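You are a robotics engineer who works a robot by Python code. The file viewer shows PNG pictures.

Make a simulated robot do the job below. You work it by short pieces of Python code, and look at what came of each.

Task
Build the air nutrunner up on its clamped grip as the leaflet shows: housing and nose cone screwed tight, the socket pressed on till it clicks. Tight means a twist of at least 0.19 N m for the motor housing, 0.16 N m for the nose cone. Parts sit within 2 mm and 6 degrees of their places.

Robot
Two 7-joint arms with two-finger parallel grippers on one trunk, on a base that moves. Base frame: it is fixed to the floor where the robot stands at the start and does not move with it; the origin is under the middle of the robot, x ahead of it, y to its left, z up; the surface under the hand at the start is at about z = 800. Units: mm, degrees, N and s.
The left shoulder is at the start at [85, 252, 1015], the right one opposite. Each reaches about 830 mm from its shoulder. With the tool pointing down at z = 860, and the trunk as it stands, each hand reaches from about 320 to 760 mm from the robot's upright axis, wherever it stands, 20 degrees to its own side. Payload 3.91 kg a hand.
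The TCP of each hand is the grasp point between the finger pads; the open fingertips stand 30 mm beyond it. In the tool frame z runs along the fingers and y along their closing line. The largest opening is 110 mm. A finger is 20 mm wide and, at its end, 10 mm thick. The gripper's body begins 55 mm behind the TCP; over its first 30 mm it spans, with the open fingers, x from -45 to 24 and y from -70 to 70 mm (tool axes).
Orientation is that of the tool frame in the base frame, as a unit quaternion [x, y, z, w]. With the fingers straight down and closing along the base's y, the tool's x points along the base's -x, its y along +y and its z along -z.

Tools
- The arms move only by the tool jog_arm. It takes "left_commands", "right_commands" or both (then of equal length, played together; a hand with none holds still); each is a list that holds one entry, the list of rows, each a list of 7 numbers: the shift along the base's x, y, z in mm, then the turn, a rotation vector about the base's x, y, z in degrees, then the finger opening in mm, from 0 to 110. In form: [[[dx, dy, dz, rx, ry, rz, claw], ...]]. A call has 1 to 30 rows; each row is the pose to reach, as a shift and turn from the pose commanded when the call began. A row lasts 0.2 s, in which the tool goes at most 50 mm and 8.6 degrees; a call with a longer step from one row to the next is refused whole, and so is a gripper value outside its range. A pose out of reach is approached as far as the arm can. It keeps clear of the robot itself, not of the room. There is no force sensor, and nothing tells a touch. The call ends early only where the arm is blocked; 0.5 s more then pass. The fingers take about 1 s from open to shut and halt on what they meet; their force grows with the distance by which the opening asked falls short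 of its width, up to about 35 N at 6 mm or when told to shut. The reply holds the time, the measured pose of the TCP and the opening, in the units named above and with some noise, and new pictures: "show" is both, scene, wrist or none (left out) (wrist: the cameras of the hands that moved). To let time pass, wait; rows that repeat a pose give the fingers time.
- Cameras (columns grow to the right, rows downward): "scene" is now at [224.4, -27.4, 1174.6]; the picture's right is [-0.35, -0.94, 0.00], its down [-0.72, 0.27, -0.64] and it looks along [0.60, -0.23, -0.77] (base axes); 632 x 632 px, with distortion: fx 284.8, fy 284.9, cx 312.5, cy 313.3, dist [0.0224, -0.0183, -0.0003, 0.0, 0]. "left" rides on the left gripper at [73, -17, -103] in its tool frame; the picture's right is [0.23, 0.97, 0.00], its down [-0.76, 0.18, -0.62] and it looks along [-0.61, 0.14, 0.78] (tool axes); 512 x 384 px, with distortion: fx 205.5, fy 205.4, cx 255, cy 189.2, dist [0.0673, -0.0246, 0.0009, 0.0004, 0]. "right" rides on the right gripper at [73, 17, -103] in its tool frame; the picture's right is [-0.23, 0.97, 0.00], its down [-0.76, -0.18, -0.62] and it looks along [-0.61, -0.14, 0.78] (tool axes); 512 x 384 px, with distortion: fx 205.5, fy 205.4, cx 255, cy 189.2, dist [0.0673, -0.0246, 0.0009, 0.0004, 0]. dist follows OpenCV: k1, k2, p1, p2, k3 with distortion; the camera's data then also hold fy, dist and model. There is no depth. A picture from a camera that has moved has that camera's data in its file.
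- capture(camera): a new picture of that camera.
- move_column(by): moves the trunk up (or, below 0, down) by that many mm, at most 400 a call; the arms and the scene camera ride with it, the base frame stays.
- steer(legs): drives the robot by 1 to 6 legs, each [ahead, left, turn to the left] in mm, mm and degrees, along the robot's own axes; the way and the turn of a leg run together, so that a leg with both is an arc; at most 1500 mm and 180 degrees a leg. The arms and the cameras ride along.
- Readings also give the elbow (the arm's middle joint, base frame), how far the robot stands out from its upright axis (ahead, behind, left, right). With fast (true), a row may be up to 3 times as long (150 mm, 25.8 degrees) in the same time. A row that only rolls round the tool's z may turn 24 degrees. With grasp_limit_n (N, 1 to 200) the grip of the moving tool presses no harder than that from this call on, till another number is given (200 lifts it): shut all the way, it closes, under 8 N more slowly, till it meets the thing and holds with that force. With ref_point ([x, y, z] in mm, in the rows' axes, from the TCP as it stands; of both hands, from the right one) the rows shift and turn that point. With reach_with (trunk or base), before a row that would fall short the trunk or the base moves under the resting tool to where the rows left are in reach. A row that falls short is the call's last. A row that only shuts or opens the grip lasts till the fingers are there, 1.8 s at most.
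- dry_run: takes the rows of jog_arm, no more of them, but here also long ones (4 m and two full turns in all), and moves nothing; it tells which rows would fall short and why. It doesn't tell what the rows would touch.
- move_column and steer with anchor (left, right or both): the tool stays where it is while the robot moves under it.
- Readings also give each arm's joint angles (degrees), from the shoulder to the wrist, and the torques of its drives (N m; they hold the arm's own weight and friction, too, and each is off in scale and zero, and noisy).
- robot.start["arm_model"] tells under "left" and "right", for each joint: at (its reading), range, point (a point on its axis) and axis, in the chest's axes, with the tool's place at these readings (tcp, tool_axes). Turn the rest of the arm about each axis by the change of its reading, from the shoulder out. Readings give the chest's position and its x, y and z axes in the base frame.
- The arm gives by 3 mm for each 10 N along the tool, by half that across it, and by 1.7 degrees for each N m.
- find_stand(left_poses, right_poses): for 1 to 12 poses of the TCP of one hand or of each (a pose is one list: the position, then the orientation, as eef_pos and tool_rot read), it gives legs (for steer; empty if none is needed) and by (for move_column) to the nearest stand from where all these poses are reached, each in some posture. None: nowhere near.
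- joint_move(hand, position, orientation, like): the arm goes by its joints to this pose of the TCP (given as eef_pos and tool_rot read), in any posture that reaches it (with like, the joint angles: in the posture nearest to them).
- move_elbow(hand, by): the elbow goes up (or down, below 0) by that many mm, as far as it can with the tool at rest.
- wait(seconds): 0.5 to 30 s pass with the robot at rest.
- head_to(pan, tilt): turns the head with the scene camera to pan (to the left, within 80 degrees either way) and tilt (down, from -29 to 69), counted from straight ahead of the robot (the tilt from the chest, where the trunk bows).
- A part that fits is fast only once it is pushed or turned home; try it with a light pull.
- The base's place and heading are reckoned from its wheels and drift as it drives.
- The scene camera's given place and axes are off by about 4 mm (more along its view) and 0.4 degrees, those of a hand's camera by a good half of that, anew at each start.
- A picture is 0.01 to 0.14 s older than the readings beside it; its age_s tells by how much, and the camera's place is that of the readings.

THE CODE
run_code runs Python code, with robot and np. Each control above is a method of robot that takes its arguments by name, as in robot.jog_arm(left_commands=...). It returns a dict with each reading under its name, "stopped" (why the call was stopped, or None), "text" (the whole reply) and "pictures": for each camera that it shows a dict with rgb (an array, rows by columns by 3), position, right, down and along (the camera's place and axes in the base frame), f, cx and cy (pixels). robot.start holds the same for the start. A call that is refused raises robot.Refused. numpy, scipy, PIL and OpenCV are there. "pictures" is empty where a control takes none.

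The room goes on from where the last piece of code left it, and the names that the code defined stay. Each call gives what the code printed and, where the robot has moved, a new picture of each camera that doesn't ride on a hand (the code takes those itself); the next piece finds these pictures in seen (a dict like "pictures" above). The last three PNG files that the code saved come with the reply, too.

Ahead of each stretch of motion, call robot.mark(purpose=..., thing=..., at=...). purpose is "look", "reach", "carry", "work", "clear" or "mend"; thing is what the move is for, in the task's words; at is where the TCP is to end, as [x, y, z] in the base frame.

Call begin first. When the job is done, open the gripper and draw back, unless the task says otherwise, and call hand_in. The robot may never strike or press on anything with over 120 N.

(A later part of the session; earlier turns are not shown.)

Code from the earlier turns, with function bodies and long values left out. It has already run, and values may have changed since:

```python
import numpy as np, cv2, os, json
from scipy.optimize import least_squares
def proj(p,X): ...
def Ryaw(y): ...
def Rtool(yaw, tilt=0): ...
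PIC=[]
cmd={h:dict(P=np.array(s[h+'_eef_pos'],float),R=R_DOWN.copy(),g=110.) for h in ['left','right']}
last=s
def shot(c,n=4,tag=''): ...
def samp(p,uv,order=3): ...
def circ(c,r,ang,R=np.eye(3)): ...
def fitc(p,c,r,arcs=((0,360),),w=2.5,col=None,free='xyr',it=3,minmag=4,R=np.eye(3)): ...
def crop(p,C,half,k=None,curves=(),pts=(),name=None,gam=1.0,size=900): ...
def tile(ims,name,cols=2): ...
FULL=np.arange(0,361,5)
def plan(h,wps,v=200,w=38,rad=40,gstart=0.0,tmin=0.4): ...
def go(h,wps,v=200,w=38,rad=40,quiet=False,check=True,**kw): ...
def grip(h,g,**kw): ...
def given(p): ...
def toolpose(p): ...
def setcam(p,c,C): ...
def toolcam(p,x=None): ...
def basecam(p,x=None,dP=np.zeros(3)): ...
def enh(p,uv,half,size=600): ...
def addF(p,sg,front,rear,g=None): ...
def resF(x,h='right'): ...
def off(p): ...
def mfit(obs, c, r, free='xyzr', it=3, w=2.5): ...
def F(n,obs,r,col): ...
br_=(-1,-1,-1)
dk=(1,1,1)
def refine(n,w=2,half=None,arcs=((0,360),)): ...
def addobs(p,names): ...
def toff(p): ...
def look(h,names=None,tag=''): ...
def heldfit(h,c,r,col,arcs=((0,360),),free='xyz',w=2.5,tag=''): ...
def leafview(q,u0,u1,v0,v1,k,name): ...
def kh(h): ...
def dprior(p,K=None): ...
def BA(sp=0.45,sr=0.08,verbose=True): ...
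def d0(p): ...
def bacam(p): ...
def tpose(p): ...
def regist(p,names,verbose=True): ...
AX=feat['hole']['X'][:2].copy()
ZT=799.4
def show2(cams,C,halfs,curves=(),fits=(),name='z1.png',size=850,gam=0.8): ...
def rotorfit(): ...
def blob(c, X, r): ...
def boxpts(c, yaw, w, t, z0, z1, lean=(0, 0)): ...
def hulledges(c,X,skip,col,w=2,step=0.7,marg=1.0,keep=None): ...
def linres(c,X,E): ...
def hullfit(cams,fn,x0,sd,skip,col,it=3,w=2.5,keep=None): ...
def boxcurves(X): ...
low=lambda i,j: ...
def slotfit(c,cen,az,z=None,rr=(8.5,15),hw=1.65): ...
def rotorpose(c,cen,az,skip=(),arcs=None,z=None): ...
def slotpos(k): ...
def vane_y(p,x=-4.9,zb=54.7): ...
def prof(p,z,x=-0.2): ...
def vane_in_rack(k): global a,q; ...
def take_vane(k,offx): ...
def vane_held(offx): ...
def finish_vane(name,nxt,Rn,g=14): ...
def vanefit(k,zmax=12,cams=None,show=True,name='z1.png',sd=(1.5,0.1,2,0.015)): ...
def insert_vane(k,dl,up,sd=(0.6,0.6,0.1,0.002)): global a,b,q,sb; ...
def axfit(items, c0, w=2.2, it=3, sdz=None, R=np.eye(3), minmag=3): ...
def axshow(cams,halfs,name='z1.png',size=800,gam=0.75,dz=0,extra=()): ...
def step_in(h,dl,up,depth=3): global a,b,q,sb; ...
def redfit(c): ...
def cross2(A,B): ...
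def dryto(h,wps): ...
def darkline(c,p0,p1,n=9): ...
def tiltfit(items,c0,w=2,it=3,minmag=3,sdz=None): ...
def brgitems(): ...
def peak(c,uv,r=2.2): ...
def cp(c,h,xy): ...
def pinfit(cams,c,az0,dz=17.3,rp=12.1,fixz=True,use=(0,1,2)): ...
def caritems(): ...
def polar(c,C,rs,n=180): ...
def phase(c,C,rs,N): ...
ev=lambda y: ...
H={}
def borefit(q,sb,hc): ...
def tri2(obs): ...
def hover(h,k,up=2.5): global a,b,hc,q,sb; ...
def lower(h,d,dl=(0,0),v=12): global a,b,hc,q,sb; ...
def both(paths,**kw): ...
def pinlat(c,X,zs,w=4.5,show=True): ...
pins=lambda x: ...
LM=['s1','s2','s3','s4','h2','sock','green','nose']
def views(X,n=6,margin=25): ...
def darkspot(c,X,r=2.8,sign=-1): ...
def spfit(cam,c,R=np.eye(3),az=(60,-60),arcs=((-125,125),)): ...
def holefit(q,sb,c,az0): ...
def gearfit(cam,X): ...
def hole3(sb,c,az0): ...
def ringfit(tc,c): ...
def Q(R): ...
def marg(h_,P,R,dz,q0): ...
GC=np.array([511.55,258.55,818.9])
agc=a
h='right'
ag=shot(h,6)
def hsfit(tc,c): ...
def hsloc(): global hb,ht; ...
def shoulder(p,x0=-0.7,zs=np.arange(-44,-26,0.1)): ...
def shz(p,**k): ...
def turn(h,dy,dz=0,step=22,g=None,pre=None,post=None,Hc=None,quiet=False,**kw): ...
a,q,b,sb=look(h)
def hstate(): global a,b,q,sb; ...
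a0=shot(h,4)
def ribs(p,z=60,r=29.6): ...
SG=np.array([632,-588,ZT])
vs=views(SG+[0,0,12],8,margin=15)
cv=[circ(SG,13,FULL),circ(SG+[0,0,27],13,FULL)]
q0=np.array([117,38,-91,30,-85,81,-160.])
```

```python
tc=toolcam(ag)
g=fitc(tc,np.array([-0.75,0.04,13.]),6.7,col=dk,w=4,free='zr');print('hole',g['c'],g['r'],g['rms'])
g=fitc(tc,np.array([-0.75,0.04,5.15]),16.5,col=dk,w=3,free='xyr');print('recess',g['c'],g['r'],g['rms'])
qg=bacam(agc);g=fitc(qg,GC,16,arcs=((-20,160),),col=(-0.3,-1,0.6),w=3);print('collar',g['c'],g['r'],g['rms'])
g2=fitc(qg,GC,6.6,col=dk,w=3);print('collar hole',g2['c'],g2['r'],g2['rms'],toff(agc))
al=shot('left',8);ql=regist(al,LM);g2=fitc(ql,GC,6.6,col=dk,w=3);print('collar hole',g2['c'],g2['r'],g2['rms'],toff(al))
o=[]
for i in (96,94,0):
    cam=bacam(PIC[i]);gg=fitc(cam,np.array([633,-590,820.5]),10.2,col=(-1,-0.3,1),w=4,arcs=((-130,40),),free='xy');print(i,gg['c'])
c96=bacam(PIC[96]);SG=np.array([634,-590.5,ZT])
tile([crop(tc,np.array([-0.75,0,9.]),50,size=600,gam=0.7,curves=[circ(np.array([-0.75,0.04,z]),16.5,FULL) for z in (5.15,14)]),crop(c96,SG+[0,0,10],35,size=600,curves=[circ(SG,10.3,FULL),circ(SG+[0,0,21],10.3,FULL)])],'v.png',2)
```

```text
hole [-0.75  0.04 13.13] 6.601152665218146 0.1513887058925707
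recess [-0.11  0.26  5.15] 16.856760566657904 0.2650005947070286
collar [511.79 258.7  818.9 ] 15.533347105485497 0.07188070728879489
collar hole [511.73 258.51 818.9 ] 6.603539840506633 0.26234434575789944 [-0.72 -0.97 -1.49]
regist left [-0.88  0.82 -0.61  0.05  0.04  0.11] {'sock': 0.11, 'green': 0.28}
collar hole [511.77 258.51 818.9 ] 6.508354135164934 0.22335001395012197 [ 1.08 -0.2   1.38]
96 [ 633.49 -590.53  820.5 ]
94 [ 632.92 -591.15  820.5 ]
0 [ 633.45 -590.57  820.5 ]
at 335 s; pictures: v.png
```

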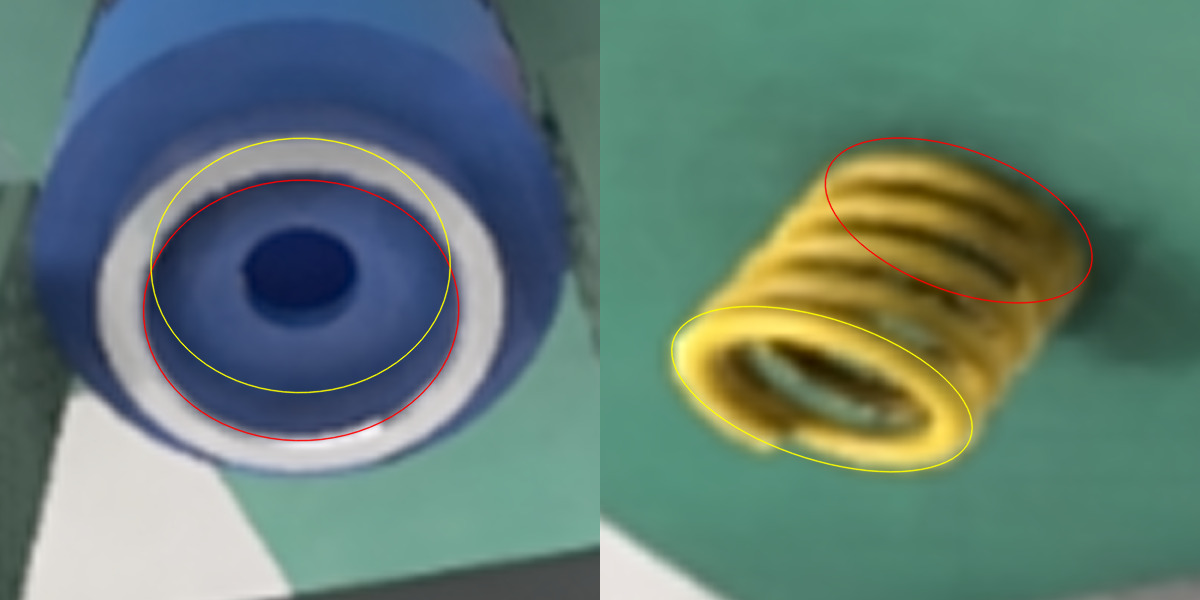

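```python
robot.mark(purpose='clear',thing='motor housing',at=(cmd['right']['P']+60*ev(-53)+[0,0,30]).tolist())
grip('right',74,quiet=True)
SG=np.array([633.4,-590.6,ZT]);Rs=Rtool(-25,15);TS=SG+[0,0,14]-Rs@np.array([0,0,22.]);print(TS)
P0=cmd['right']['P'].copy()
pr=plan('right',[(P0+[0,0,30],None,74),(P0+62*ev(-53)+[0,0,34],None,74),(np.r_[590,-520,935],Rtool(-29,13),42),(TS+[0,0,40],Rs,42)],v=210,rad=18)
TL=np.array([511.75,258.6,818.9+21])-np.array([0.8,-0.3,0.9])
pl=plan('left',[(TL+[0,0,16],None,46),(TL,None,46)],v=40,rad=6)
pl=[(cmd['left']['P'],cmd['left']['R'],cmd['left']['g'])]*(len(pr)-len(pl))+pl
robot.mark(purpose='reach',thing='green collar and spring',at=TL.tolist())
both({'left':pl,'right':pr})
h='left';grip(h,0,grasp_limit_n=25)
ag=shot(h,6);qg=regist(ag,LM);zt=tpose(ag)[0][2]-818.9;print(zt,toff(ag))
CG=(-0.3,-1,0.6)
def colfit(tc,c):
    g=fitc(tc,c,6.6,col=dk,w=3,free='xyr');g2=fitc(tc,c,15.55,arcs=((135,225),(-45,45)),col=br_,w=3,free='xyr',minmag=2);print('hole',g['c'],round(g['r'],2),'rim',g2['c'],round(g2['r'],2));return g
g=colfit(toolcam(ag),np.array([0,0,zt]))
asg=shot('right',10);qs=regist(asg,LM)
tile([crop(toolcam(ag),g['c'],50,size=700,gam=0.8,curves=[circ(g['c'],15.55,FULL),circ(g['c'],g['r'],FULL)]),crop(qs,SG+[0,0,12],50,size=700,curves=[circ(SG,10.3,FULL),circ(SG+[0,0,21],10.3,FULL)])],'v.png',2)
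```

```text
NOTE ["right joints allow a turn about the tool's z of: [230.0, -130.0]"]
[ 628.24 -588.19  834.65]
NOTE ["left joints allow a turn about the tool's z of: [110.0, -220.0]", "right joints allow a turn about the tool's z of: [330.0, -10.0]"]
left t 339.2 pos [513.6 260.1 841.6] err [2.65 1.2  2.6 ] rot err [-0.07  0.09  0.2 ] open 46.2 stopped None
   q [121.8, 48.4, -106.4, 102.1, -91.3, 75.5, -55.2] tau [15.87, -0.27, 8.64, 0.25, -0.04, 0.08, 0.11] chest [52.6, -0.8, 1117.0] [-3.2, 0.6, 0.3]
right t 339.2 pos [ 627.3 -587.5  875.4] err [-0.94  0.69  0.75] rot err [ 0.17  0.01 -0.14] open 41.9 stopped None
   q [118.7, 55.5, -99.8, 50.7, -89.0, 67.8, -158.6] tau [17.33, 1.86, 5.6, -1.62, -0.16, -0.05, 0.02] chest [52.6, -0.8, 1117.0] [-3.2, 0.6, 0.3]
NOTE ["left joints allow a turn about the tool's z of: [110.0, -220.0]"]
left t 339.9 pos [513.7 260.1 841.5] err [2.75 1.2  2.5 ] rot err [-0.07  0.09  0.2 ] open 30.1 stopped None
   q [121.8, 48.4, -106.4, 102.1, -91.3, 75.5, -55.2] tau [15.7, -0.98, 8.43, -0.07, 0.03, 0.21, 0.08] chest [52.7, -0.9, 1116.9] [-3.2, 0.6, 0.3]
regist left [-0.94 -0.04 -1.22 -0.01  0.03  0.06] {'sock': 0.05, 'green': 0.13}
21.28309943615784 [1.15 0.51 1.18]
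hole [ 0.84 -0.01 21.28] 6.63 rim [ 0.36 -0.07 21.28] 15.58
regist right [0. 0. 0. 0. 0. 0.] {}
at 340 s; pictures: scene, v.png
```

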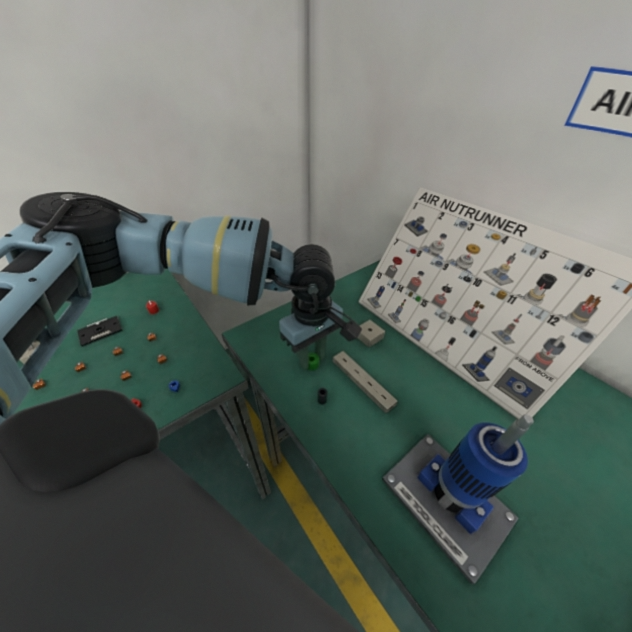

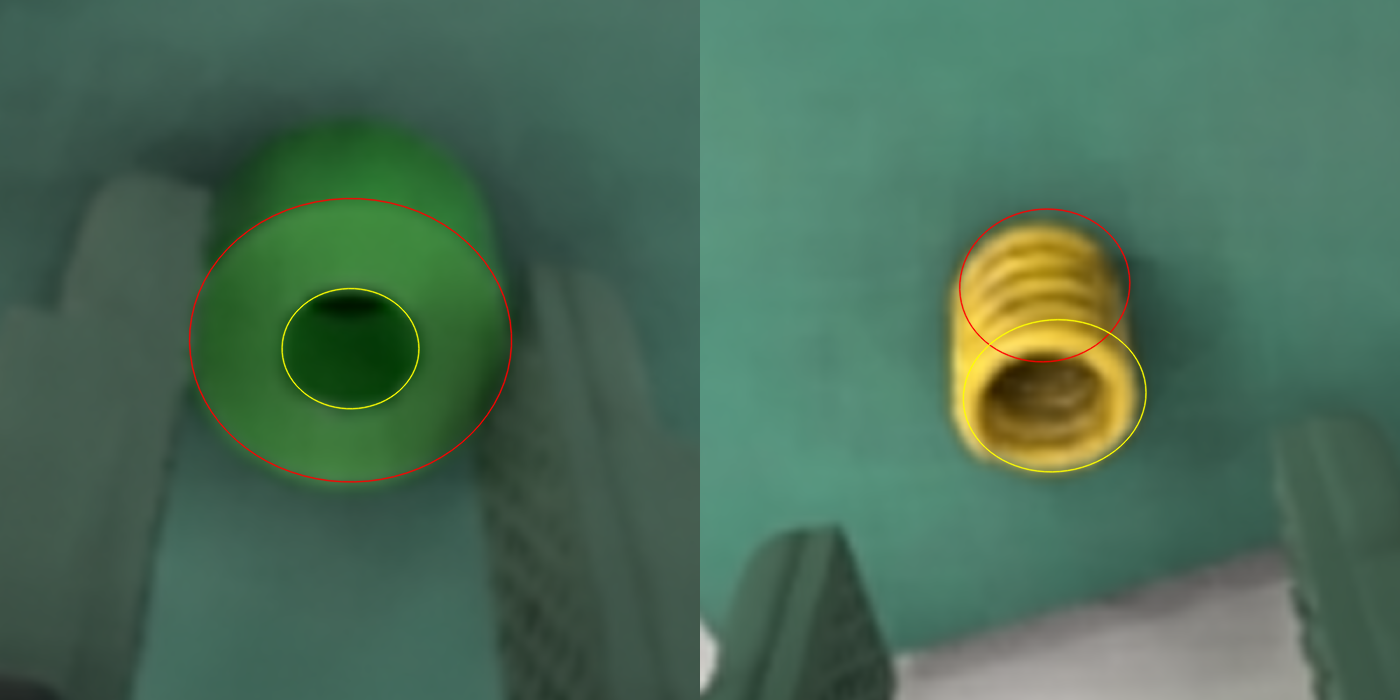

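```python
def outline(cam,C,half,fn,k=6):
    u=proj(cam,C);g=np.arange(-half,half,1/k);U,V=np.meshgrid(u[0]+g,u[1]+g)
    im=cv2.remap(cam['f32'].astype(np.float32),U.astype(np.float32),V.astype(np.float32),cv2.INTER_CUBIC)
    m=fn(im).astype(np.uint8);n,lab,st,ce=cv2.connectedComponentsWithStats(m);j=1+np.argmax(st[1:,4])
    cs=cv2.findContours((lab==j).astype(np.uint8),cv2.RETR_EXTERNAL,cv2.CHAIN_APPROX_NONE)[0];p=np.concatenate([c[:,0] for c in cs])
    return np.c_[u[0]+g[p[:,0]],u[1]+g[p[:,1]]]
def cylfit(items,top,r,hgt,free='xy',ax=np.array([0,0,1.]),R=np.eye(3)):
    x0=np.r_[top,r,hgt];idx=['xyzrh'.index(k) for k in free]
    def f(v):
        x=x0.copy();x[idx]=v;o=[]
        for cam,pts,dirs in items:
            D=np.c_[np.cos(np.radians(dirs)),np.sin(np.radians(dirs))];c=R@x[:3] if False else x[:3]
            m=proj(cam,np.r_[circ(c,x[3],FULL,R),circ(c-x[4]*ax,x[3],FULL,R)]);o.append((pts@D.T).max(0)-(m@D.T).max(0))
        return np.concatenate(o)
    o=least_squares(f,x0[idx],loss='soft_l1',f_scale=0.3);x=x0.copy();x[idx]=o.x;print('cyl',x,'rms',np.sqrt(np.mean(o.fun**2)).round(2));return x
YE=lambda im:(im[...,0]-im[...,2])>25
o1=outline(qs,SG+[0,0,10],40,YE);o2=outline(c96,SG+[0,0,10],35,YE);D=np.arange(0,360,10)
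x=cylfit([(qs,o1,D)],SG+[0,0,21],10.3,21,'xyr');x=cylfit([(c96,o2,D)],SG+[0,0,21],10.3,21,'xyr')
for hh in (18,19,20,21): x=cylfit([(qs,o1,D),(c96,o2,D)],SG+[0,0,hh],10.3,hh-1,'xyr')
crop(qs,SG+[0,0,12],30,size=700,curves=[circ(x[:3],x[3],FULL),circ(x[:3]-[0,0,x[4]],x[3],FULL)],pts=[o1[::6]],name='v.png');print(toff(asg))
```

```text
cyl [ 633.71 -592.19  820.4    10.33   21.  ] rms 0.39
cyl [ 634.32 -591.97  820.4    10.22   21.  ] rms 0.34
cyl [ 634.43 -592.74  817.4    11.26   17.  ] rms 0.83
cyl [ 634.24 -592.44  818.4    11.03   18.  ] rms 0.58
cyl [ 634.09 -592.09  819.4    10.78   19.  ] rms 0.49
cyl [ 634.   -591.61  820.4    10.44   20.  ] rms 0.59
[-0.86  0.62 -0.09]
at 340 s; pictures: v.png
```

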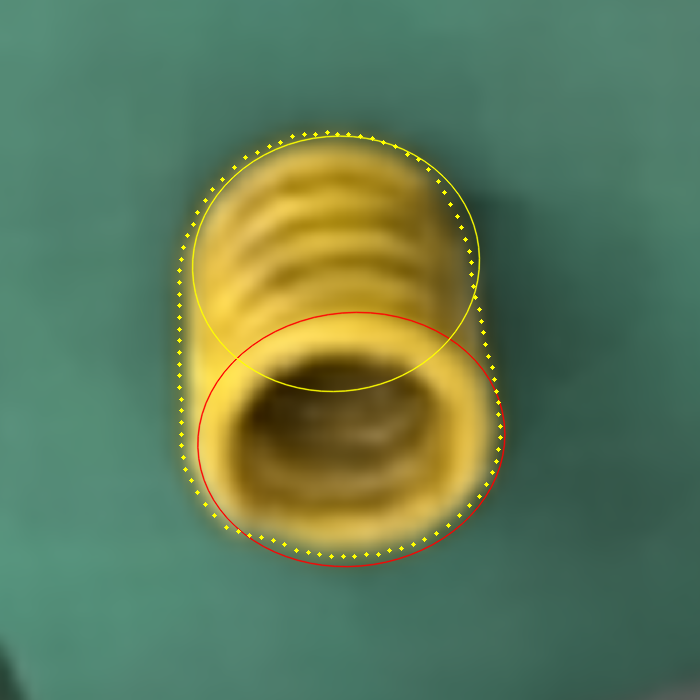

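```python
SG=np.array([633.9,-592.0,ZT]);TS=SG+[0,0,14]-Rs@np.array([0,0,22.])-toff(asg)
robot.mark(purpose='reach',thing='spring',at=TS.tolist())
go('right',[(TS+[0,0,24],None,34),(TS,None,34)],v=55,rad=6,quiet=True)
grip('right',0,grasp_limit_n=18)
ars=shot('right',8);qrs=regist(ars,LM)
cmd['left']['P']=cmd['left']['P']+[1.5,1.0,1.8];cmd['right']['P']=cmd['right']['P']+[0,1.3,0.5]
H['left']=np.array([0.45,-0.05,21.3]);LM=['s1','s2','s3','s4','h2','sock','nose']
Rl=Ryaw(71);T=np.r_[423.9,-44.5,1030.7+5+19.5]-Rl@H['left']-[0,-0.4,0]
robot.mark(purpose='carry',thing='green collar',at=T.tolist())
P0=cmd['left']['P'];P1=cmd['right']['P']
pl=plan('left',[(P0+[-3,-5,60],None),(np.r_[470,120,1050],None),(np.r_[T[:2]+[6,22],1092],None),(T,Rl)],v=150,rad=35)
pr=plan('right',[(P1+[-4,2,55],None),(np.r_[590,-520,960],None),(np.r_[530,-380,1050],None)],v=110,rad=35)
both({'left':pl,'right':pr})
h='left';a,q,b,sb=look(h);Pt,Rt=tpose(a);hc=Pt+Rt@H[h];print('held',hc,toff(a));colfit(toolcam(a),H[h])
ar2=shot('right',8)
cv=[circ(np.r_[423.9,-44.5,1030.7],4.9,FULL),circ(np.r_[423.9,-44.5,1018],6.25,FULL),circ(np.r_[AX,973.7],21,FULL),circ(hc,15.55,FULL),circ(hc-[0,0,19.5],15.55,FULL)]
tile([crop(q,np.r_[AX,1020],60,size=600,gam=0.7,curves=cv),crop(sb,np.r_[AX,1020],55,size=600,gam=0.7,curves=cv),crop(toolcam(ars),np.array([0,0,22.]),40,size=600),crop(toolcam(ar2),np.array([0,0,22.]),40,size=600)],'v.png',2)
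```

```text
NOTE ["right joints allow a turn about the tool's z of: [330.0, -10.0]"]
NOTE ["right joints allow a turn about the tool's z of: [330.0, -10.0]"]
right t 342.4 pos [ 629.1 -588.8  835.5] err [-0.5   1.42  0.76] rot err [ 0.03 -0.09 -0.17] open 20.6 stopped None
   q [113.8, 53.8, -99.4, 47.6, -88.2, 63.4, -159.7] tau [17.33, 2.6, 5.6, -1.85, -0.06, 0.04, -0.02] chest [52.7, -0.9, 1116.9] [-3.2, 0.6, 0.3]
regist right [0. 0. 0. 0. 0. 0.] {}
NOTE ["left joints allow a turn about the tool's z of: [150.0, -210.0]", "right joints allow a turn about the tool's z of: [280.0, -50.0]"]
left t 346.4 pos [ 423.5  -44.7 1077.1] err [-0.5  -1.04  0.6 ] rot err [-0.07  0.09  0.29] open 28.9 stopped None
   q [143.3, 6.5, -89.5, 91.8, -65.9, 92.3, -22.8] tau [15.7, 2.37, 8.84, -2.13, -0.1, 0.09, 0.03] chest [52.7, -1.0, 1117.1] [-3.2, 0.6, 0.3]
right t 346.4 pos [ 529.1 -379.6 1051.1] err [-0.9  0.4  1.1] rot err [ 0.17  0.01 -0.14] open 20.6 stopped None
   q [141.7, 62.5, -97.0, 102.6, -90.8, 93.9, -115.8] tau [13.48, -2.8, 7.9, -2.0, -0.2, 0.07, 0.01] chest [52.7, -1.0, 1117.1] [-3.2, 0.6, 0.3]
regist left [-0.13  0.58 -0.89  0.01  0.01 -0.04] {'s1': 0.36, 's2': 0.1, 's4': 0.4, 'h2': 0.17, 'sock': 0.36}
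regist scene [ 0.07 -0.32 -0.06 -0.09  0.01 -0.03] {'s1': 0.13, 's2': 0.15, 's3': 0.26, 's4': 0.08, 'h2': 0.12, 'sock': 0.06}
held [ 423.17  -44.57 1055.12] [-0.67 -0.45 -0.08]
hole [ 1.41 -0.05 21.3 ] 6.64 rim [ 4.63 -0.41 21.3 ] 15.02
at 346 s; pictures: scene, v.png
```

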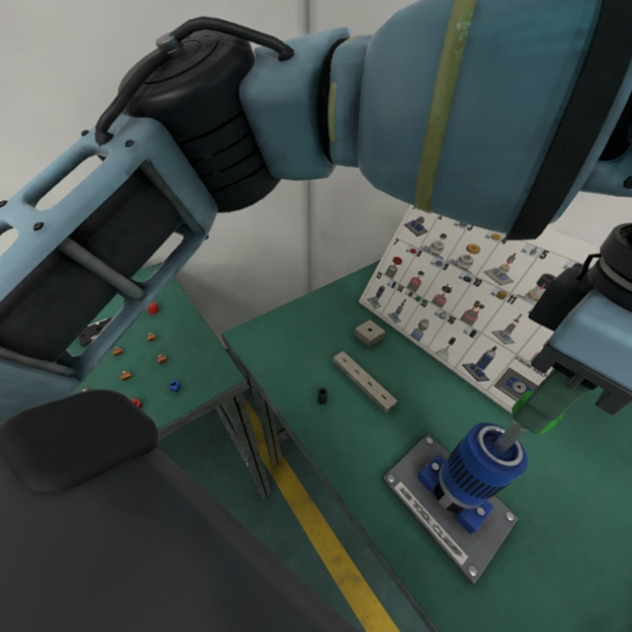

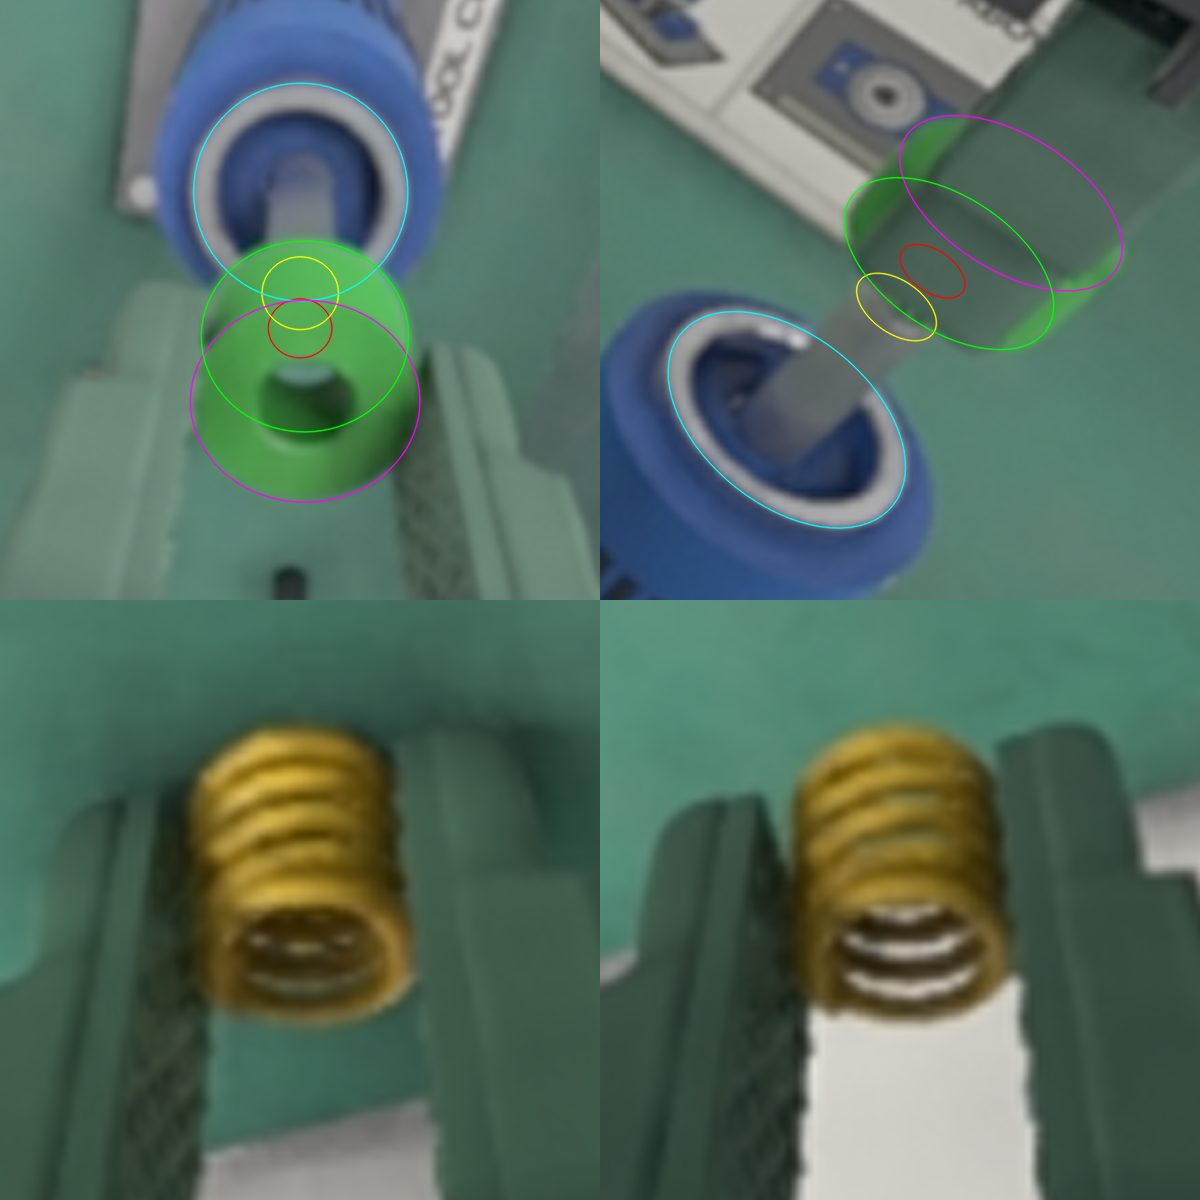

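```python
c=axfit([(q,0,21.05,((160,345),),(-1,-1,0)),(sb,0,21.05,((30,290),),(-1,-1,0))],np.r_[AX,973.7]);HT=c.copy()
def shaftlat(c,X,zs,col,w=9):
    v=X[:2]-c['position'][:2];v/=np.linalg.norm(v);n=np.array([-v[1],v[0],0]);s=np.arange(-w,w+.01,0.1)
    I=np.mean([samp(c,proj(c,np.r_[X[:2],z]+s[:,None]*n))@np.array(col,float) for z in zs],0);g=np.gradient(I);m=len(s)//2
    i=np.argmax(g[:m-35]);j=m+35+np.argmin(g[m+35:])
    cen=lambda k,sg:(s[max(k-8,0):k+9]*np.clip(sg*g[max(k-8,0):k+9],0,None)).sum()/np.clip(sg*g[max(k-8,0):k+9],0,None).sum()
    e1,e2=cen(i,1),cen(j,-1);print('edges',round(e1,2),round(e2,2),n.round(2));return X+n*(e1+e2)/2,n
X=np.r_[423.9,-44.5,0]
X1,n1=shaftlat(q,X,[985,988,991,994],(1,0.5,-1));X2,n2=shaftlat(sb,X,[1008,1010,1012],(1,-0.7,0.3))
print(np.linalg.solve([n1[:2],n2[:2]],[n1[:2]@X1[:2],n2[:2]@X2[:2]]))
GR=(0.5,-1,0.8)
c=axfit([(q,0,15.55,((30,110),),GR),(q,-19.5,15.55,((200,300),),GR),(sb,-19.5,15.55,((70,110),(225,260)),GR)],hc,sdz=0.3)
```

```text
axfit [424.14 -44.14 973.84] ['0.06/47', '0.07/65']
edges -6.1 6.3 [-0.99  0.1   0.  ]
edges -6.3 5.63 [0.39 0.92 0.  ]
[423.77 -44.81]
axfit [ 423.32  -44.86 1055.12] ['-0.17/20', '-0.17/25', '-0.11/19']
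at 346 s; pictures: none, as the robot has not moved
```

```python
lower('left',hc[2]-19.5-1021.5,(0.4,0.0),v=16)
c=axfit([(q,0,15.55,((30,110),),GR),(q,-19.5,15.55,((200,300),),GR),(sb,-19.5,15.55,((70,110),(225,260)),GR)],hc,sdz=0.3)
cv=[circ(np.r_[423.85,-44.7,1030.7],4.9,FULL),circ(np.r_[423.85,-44.7,1018],6.25,FULL),circ(HT,21,FULL),circ(hc,15.55,FULL),circ(hc-[0,0,19.5],15.55,FULL)]
tile([crop(q,np.r_[AX,1020],60,size=600,gam=0.7,curves=cv),crop(sb,np.r_[AX,1020],55,size=600,gam=0.7,curves=cv)],'v.png',2)
```

```text
NOTE ["left joints allow a turn about the tool's z of: [150.0, -210.0]"]
regist left [-0.33 -0.19 -0.24 -0.06  0.04  0.05] {'s1': 0.21, 's2': 0.15, 's4': 0.22, 'h2': 0.17}
regist scene [ 0.1  -0.33 -0.08 -0.07  0.   -0.07] {'s1': 0.18, 's2': 0.15, 's3': 0.23, 's4': 0.06, 'h2': 0.1}
went down 14.14 of 14.12 dtau [ 0.24 -0.03 -0.25 -0.46  0.11 -0.02  0.08] [-1.02 -0.91 -0.09] held [ 423.25  -45.01 1040.98]
axfit [ 423.23  -45.36 1040.89] ['-0.11/20', '-0.10/25', '-0.30/19']
at 348 s; pictures: scene, v.png
```

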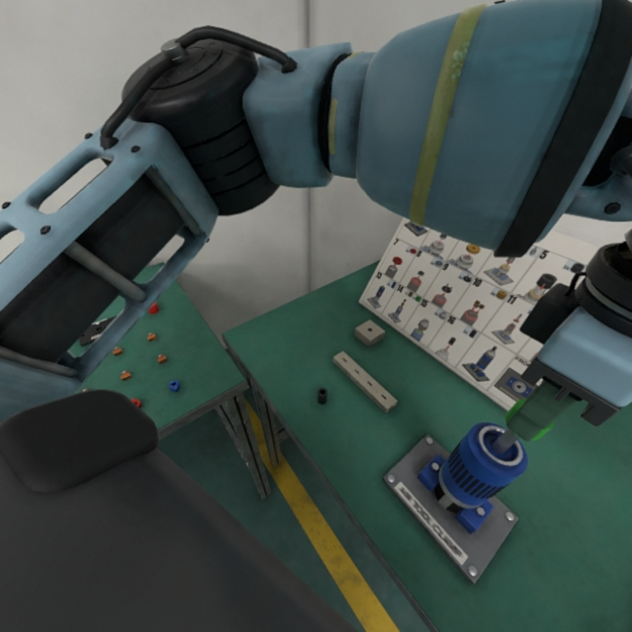

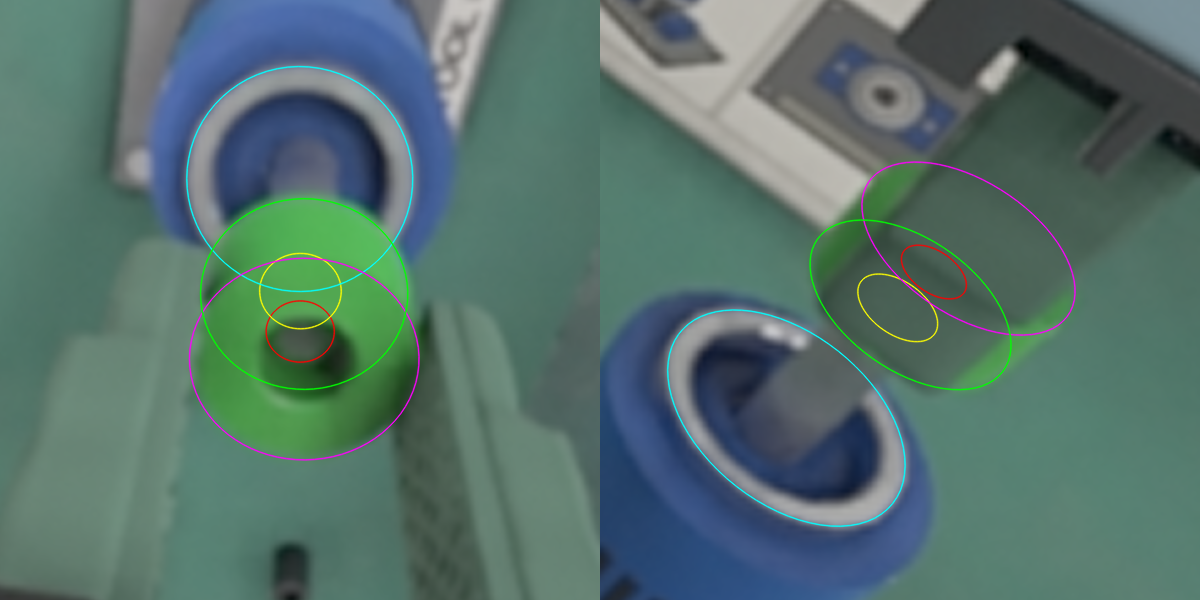

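```python
dz=step_in('left',[0.45,0.3],3.0,depth=4)
Pt,Rt=tpose(a);hc=Pt+Rt@H[h];print('held',hc)
c=axfit([(q,0,15.55,((30,110),),GR),(q,-19.5,15.55,((200,300),),GR),(sb,-19.5,15.55,((70,110),(225,260)),GR)],hc,sdz=0.3)
if dz>6.3 and np.linalg.norm(c-hc)<0.8:
    lower('left',hc[2]-985.9,(0.1,0.15),v=26)
cv=[circ(np.r_[423.85,-44.7,1030.7],4.9,FULL),circ(np.r_[423.85,-44.7,1018],6.25,FULL),circ(HT,21,FULL),circ(hc,15.55,FULL),circ(hc-[0,0,19.5],15.55,FULL)]
tile([crop(q,np.r_[AX,1000],70,size=600,gam=0.7,curves=cv),crop(sb,np.r_[AX,1000],55,size=600,gam=0.7,curves=cv)],'v.png',2)
```

```text
NOTE ["left joints allow a turn about the tool's z of: [150.0, -210.0]"]
regist left [ 0.29  0.82 -0.77 -0.01 -0.05  0.01] {'s2': 0.06, 's4': 0.11, 'h2': 0.24, 'sock': 0.27}
regist scene [ 0.07 -0.3  -0.02 -0.07  0.01 -0.04] {'s1': 0.13, 's2': 0.15, 's3': 0.25, 's4': 0.07, 'h2': 0.14, 'sock': 0.04}
went down 7.33 of 7.00 dtau [-0.11 -0.46 -0.31  0.41 -0.1  -0.05 -0.02] [-0.74 -0.65 -0.42]
held [ 423.96  -44.49 1033.65]
axfit [ 424.02  -44.78 1033.64] ['-0.09/20', '-0.09/25', '-0.25/19']
NOTE ["left joints allow a turn about the tool's z of: [150.0, -210.0]"]
regist left [ 0.15  0.09 -0.53 -0.   -0.05  0.05] {'s2': 0.1, 's4': 0.31, 'h2': 0.11}
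regist scene [ 0.08 -0.29 -0.08 -0.07  0.01 -0.06] {'s1': 0.15, 's2': 0.16, 's3': 0.2, 's4': 0.05, 'h2': 0.13, 'sock': 0.05}
went down 46.88 of 47.75 dtau [ 0.54 -0.06  0.46  0.23  0.02  0.09  0.01] [-0.46 -0.85  0.45] held [424.32 -44.53 986.77]
at 352 s; pictures: scene, v.png
```

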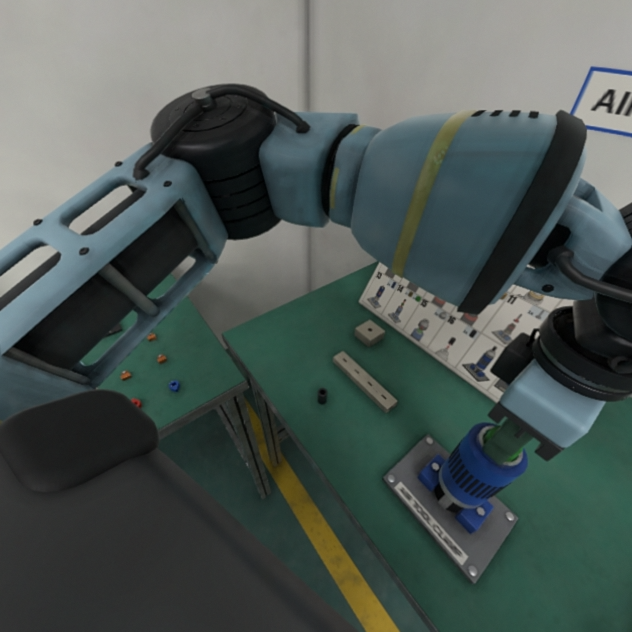

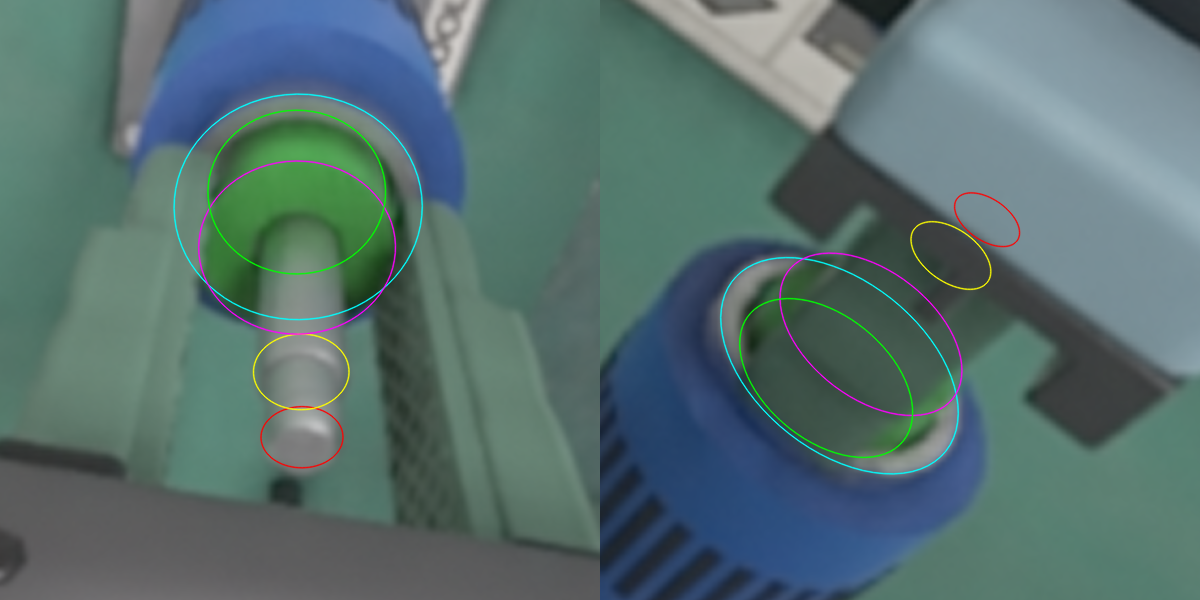

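```python
lower('left',2.4,(0,0),v=5)
ar2=shot('right',10);qr2=regist(ar2,LM,False);Pt,Rt=tpose(ar2)
YE=lambda im:(im[...,0]-im[...,2]>22)&(im[...,0]>im[...,1]*0.98)
S0=Pt+Rt@np.array([0,0,22.])
o1=outline(qr2,S0,32,YE);x=cylfit([(qr2,o1,np.arange(0,360,10))],S0+[0,0,7],10.3,21,'xyr');print(Rt.T@(x[:3]-Pt))
x=cylfit([(qr2,o1,np.arange(0,360,10))],S0+[0,0,7],10.3,21,'xyrh');print(Rt.T@(x[:3]-Pt))
Pg,Rg=tpose(ars);print('from grasp',Rg.T@(SG+[0,0,21]-Pg))
crop(qr2,S0,30,size=700,curves=[circ(x[:3],x[3],FULL),circ(x[:3]-[0,0,x[4]],x[3],FULL)],pts=[o1[::6]],name='v.png')
```

```text
NOTE ["left joints allow a turn about the tool's z of: [150.0, -210.0]"]
regist left [ 0.2   0.12 -0.59  0.   -0.05  0.03] {'s2': 0.11, 's4': 0.36, 'h2': 0.12}
regist scene [ 0.14 -0.29 -0.14 -0.08  0.01 -0.05] {'s1': 0.14, 's2': 0.17, 's3': 0.17, 's4': 0.08, 'h2': 0.15}
went down -0.21 of 2.40 dtau [-1.89 -1.29 -1.58  0.14  0.05  0.02 -0.05] [-0.5  -0.8   3.06] held [424.27 -44.51 986.98]
cyl [ 535.97 -383.17 1035.46    9.69   21.  ] rms 0.44
[-3.25 -0.19 15.63]
cyl [ 535.71 -383.04 1035.46    9.81   20.4 ] rms 0.41
[-2.96 -0.18 15.55]
from grasp [-1.67 -0.34 14.95]
at 353 s; pictures: scene, v.png
```

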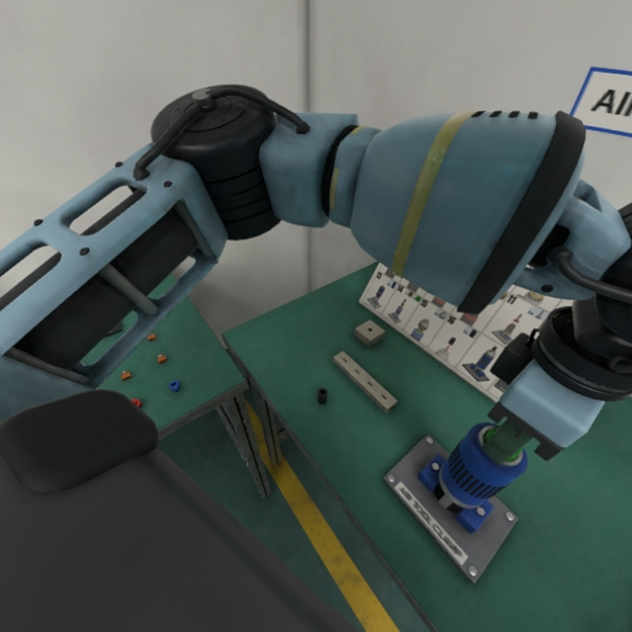

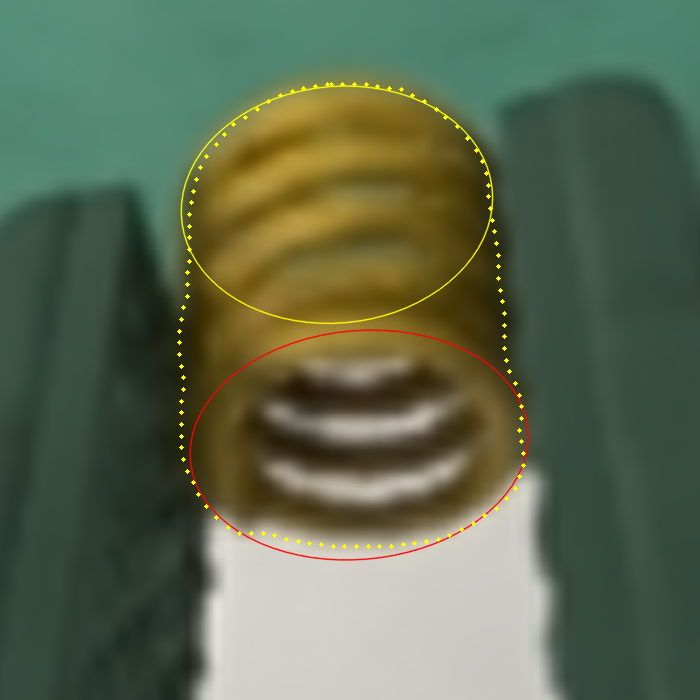

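```python
tc=toolcam(PIC[[p['id'] for p in PIC if p['cam']=='right' and abs(p['time']-272.3)<0.2][0]])
C=np.array([-0.75,0.04,5.15])
g=fitc(tc,C+[0,0,8],29.2,arcs=((-50,50),),col=(0,1,1),w=4,free='z');print('body top near',g['c']-C,g['n'])
g=fitc(tc,C+[0,0,8],29.2,arcs=((115,140),(220,245)),col=(0,1,-1),w=4,free='z');print('body top far',g['c']-C,g['n'])
g=fitc(tc,C+[0,0,8],21.05,arcs=((-50,50),),col=(-1,-1,1),w=4,free='z');print('neck foot',g['c']-C,g['n'])
g=fitc(tc,C+[0,0,8],6.7,col=dk,w=4,free='xyr');print('hole',g['c']-C,g['r'])
sq=[p for p in PIC if p['cam']=='scene' and abs(p['time']-346.4)<0.2][0];sq=bacam(sq)
tile([crop(tc,C+[0,0,4],50,size=750,gam=0.6,curves=[circ(C+[0,0,6.4],16.7,np.arange(100,260)),circ(C+[0,0,8.2],16.7,np.arange(100,260)),circ(C+[0,0,6.4],6.7,FULL),circ(C+[0,0,8.2],29.2,FULL)]),crop(tc,C+[0,0,4],50,size=750,gam=0.6)],'v.png',2)
```

```text
body top near [0.   0.   7.95] 21
body top far [0.  0.  8.2] 14
neck foot [ 0.    0.   -0.04] 25
hole [-0.01 -0.01  8.  ] 6.617976482015834
at 353 s; pictures: v.png
```

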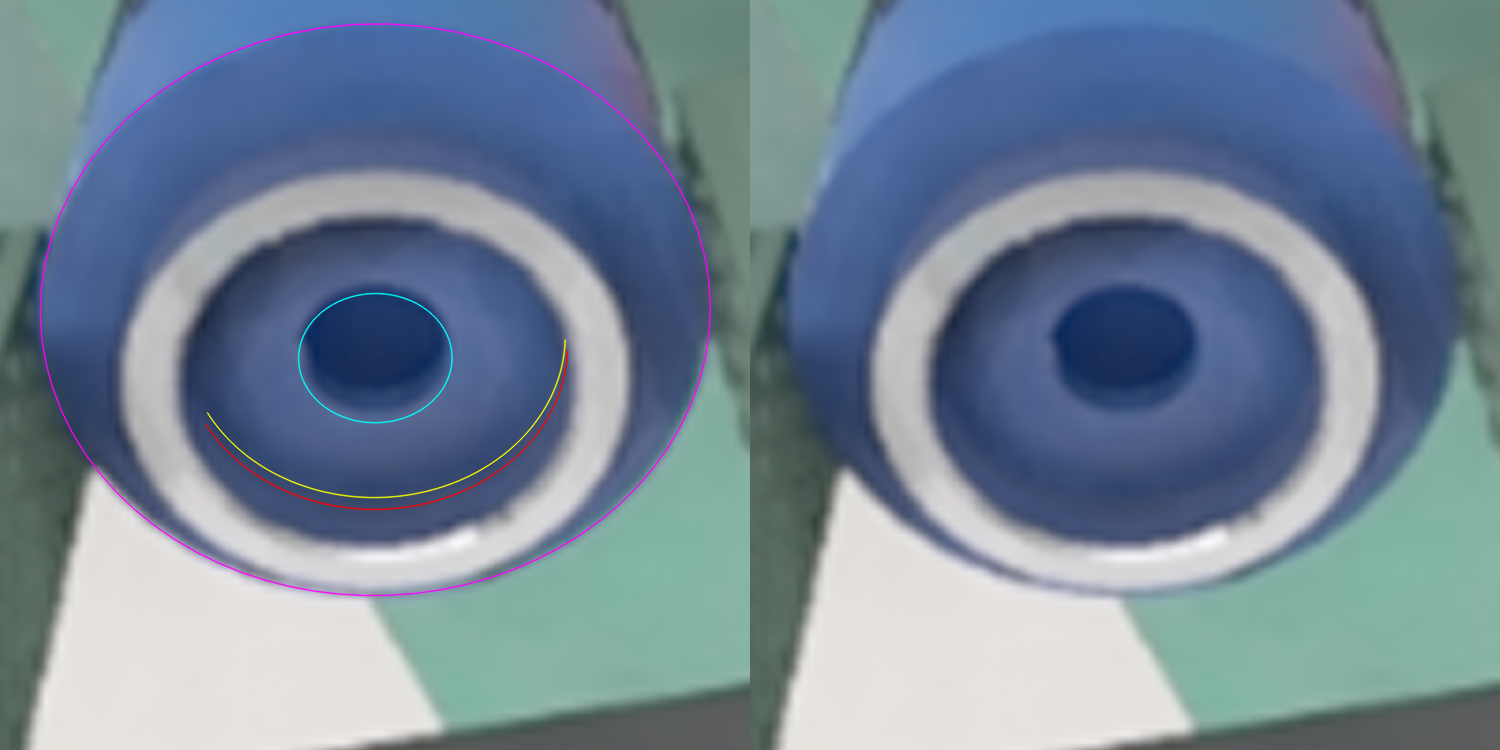

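```python
a=shot('left',10);q=regist(a,LM);tc=toolcam(a);Pt,Rt=tpose(a)
g=fitc(tc,np.array([0.45,0,34.3]),21.05,arcs=((-50,50),),col=(-1,-1,0),w=3,free='z');print('ring top (xy as collar)',g['c'],g['n'],g['rms'])
g=fitc(tc,np.array([0.45,0,34.3]),21.05,arcs=((-50,50),),col=(-1,-1,0),w=3,free='xyz');print('ring top',g['c'],g['n'],g['rms'])
g=fitc(q,HT,21.05,arcs=((200,300),),col=(-1,-1,0),w=3,free='z');print('ring top base',g['c'],Pt)
for p in (ag,[p for p in PIC if p['cam']=='left' and abs(p['time']-346.4)<0.2][0],a):
    t_=toolcam(p);g1=fitc(t_,H['left'],15.55,arcs=((140,165),(200,220)),col=GR,w=3,free='z');g2=fitc(t_,H['left']+[0,0,19.5],15.55,arcs=((-45,45),),col=GR,w=3,free='z');print(g1['c'],g2['c'],g2['c'][2]-g1['c'][2])
tile([crop(tc,H['left'],55,size=750,gam=0.7,curves=[circ(H['left'],15.55,FULL),circ(H['left'],6.6,FULL),circ(H['left']+[0,0,11.45],21.05,FULL),circ(H['left']+[0,0,13.1],21.05,FULL)]),crop(tc,H['left'],55,size=750,gam=0.7)],'v.png',2)
```

```text
regist left [ 0.2   0.12 -0.6   0.   -0.05  0.03] {'s2': 0.11, 's4': 0.35, 'h2': 0.11}
ring top (xy as collar) [ 0.45  0.   32.48] 25 0.15860859104411898
ring top [ 1.5  -0.07 29.57] 25 0.06250161088591588
ring top base [424.14 -44.14 974.88] [ 424.44  -44.   1008.27]
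[ 0.45 -0.05 21.1 ] [ 0.45 -0.05 40.41] 19.309134514515364
[ 0.45 -0.05 21.82] [ 0.45 -0.05 41.13] 19.31308522665573
[ 0.45 -0.05 22.47] [ 0.45 -0.05 37.43] 14.962121312046293
at 353 s; pictures: v.png
```

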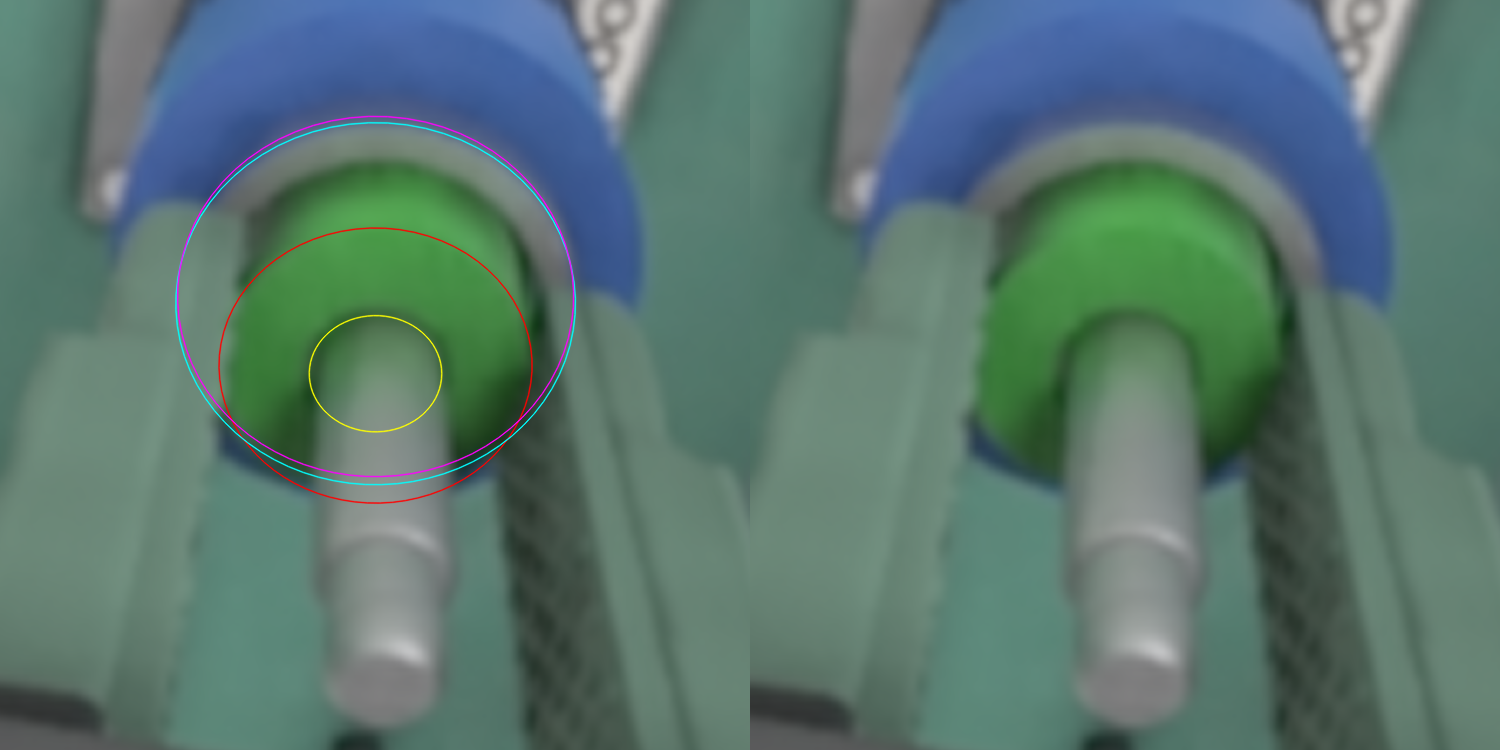

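```python
robot.mark(purpose='clear',thing='green collar',at=(cmd['left']['P']+55*ev(71)+[0,0,18]).tolist())
grip('left',46,quiet=True)
SK=np.array([452.95,195.25,827.2]);tgt=SK+[0,0,50]
P0=cmd['left']['P'].copy()
pl=plan('left',[(P0+[0,0,18],None,46),(P0+55*ev(71)+[0,0,20],None,46),(np.r_[452,175,945],None,42),(tgt,None,42)],v=190,rad=16)
H['right']=np.array([-2.6,-0.2,15.5]);Rr=Rtool(-45,15);T=np.r_[423.9,-44.6,1030.7+5+20.5]-Rr@H['right']-[-0.4,-0.2,-0.3]
pr=plan('right',[(np.r_[T[:2]+[14,-50],1092],Rtool(-43,15)),(T,Rr)],v=150,rad=30)
pr=[(cmd['right']['P'],cmd['right']['R'],0)]*4+pr
print([round(np.linalg.norm(pl[min(i,len(pl)-1)][0]-pr[min(i,len(pr)-1)][0])) for i in range(max(len(pl),len(pr)))])
robot.mark(purpose='carry',thing='spring',at=T.tolist())
both({'left':pl,'right':pr})
ask=shot('left',10)
h='right';a,q,b,sb=look(h);Pt,Rt=tpose(a);hc=Pt+Rt@H[h];print('held',hc,toff(a))
SX=np.array([423.9,-44.6])
cv=[circ(np.r_[SX,1030.7],4.9,FULL),circ(np.r_[SX,1018],6.25,FULL),circ(np.r_[SX,985.3],15.55,FULL),circ(hc,10.1,FULL),circ(hc-[0,0,20.5],10.1,FULL)]
tile([crop(q,np.r_[AX,1025],55,size=700,gam=0.7,curves=cv),crop(sb,np.r_[AX,1025],50,size=700,gam=0.7,curves=cv)],'v.png',2)
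```

```text
NOTE ["left joints allow a turn about the tool's z of: [150.0, -210.0]"]
[355, 366, 397, 431, 459, 476, 485, 493, 489, 480, 461, 439, 416, 395, 375, 353, 329, 312, 306]
NOTE ["left joints allow a turn about the tool's z of: [130.0, -210.0]", "right joints allow a turn about the tool's z of: [220.0, -130.0]"]
left t 358.5 pos [453.7 193.8 876.1] err [ 0.75 -1.45 -1.1 ] rot err [-0.07  0.09  0.2 ] open 42.1 stopped None
   q [127.6, 45.0, -107.1, 116.3, -89.5, 77.3, -38.4] tau [15.4, -0.87, 8.54, 0.15, 0.05, 0.17, 0.04] chest [52.8, -1.0, 1116.9] [-3.2, 0.6, 0.3]
right t 358.5 pos [ 420.5  -38.5 1069.8] err [ 0.67  1.15 -1.  ] rot err [ 0.18 -0.13  0.07] open 20.6 stopped None
   q [147.1, 15.7, -92.7, 107.7, -73.6, 97.2, -44.8] tau [15.45, 2.88, 6.84, -4.16, -0.14, 0.52, 0.03] chest [52.8, -1.0, 1116.9] [-3.2, 0.6, 0.3]
regist right [-0.08 -0.75  0.18 -0.1   0.01 -0.01] {'s1': 0.08, 's4': 0.14, 'nose': 0.08}
regist scene [ 0.08 -0.33 -0.05 -0.07  0.01 -0.06] {'s1': 0.15, 's2': 0.13, 's3': 0.22, 's4': 0.07, 'h2': 0.11}
held [ 424.13  -44.49 1055.58] [-0.22 -0.19 -0.9 ]
at 358 s; pictures: scene, v.png
```

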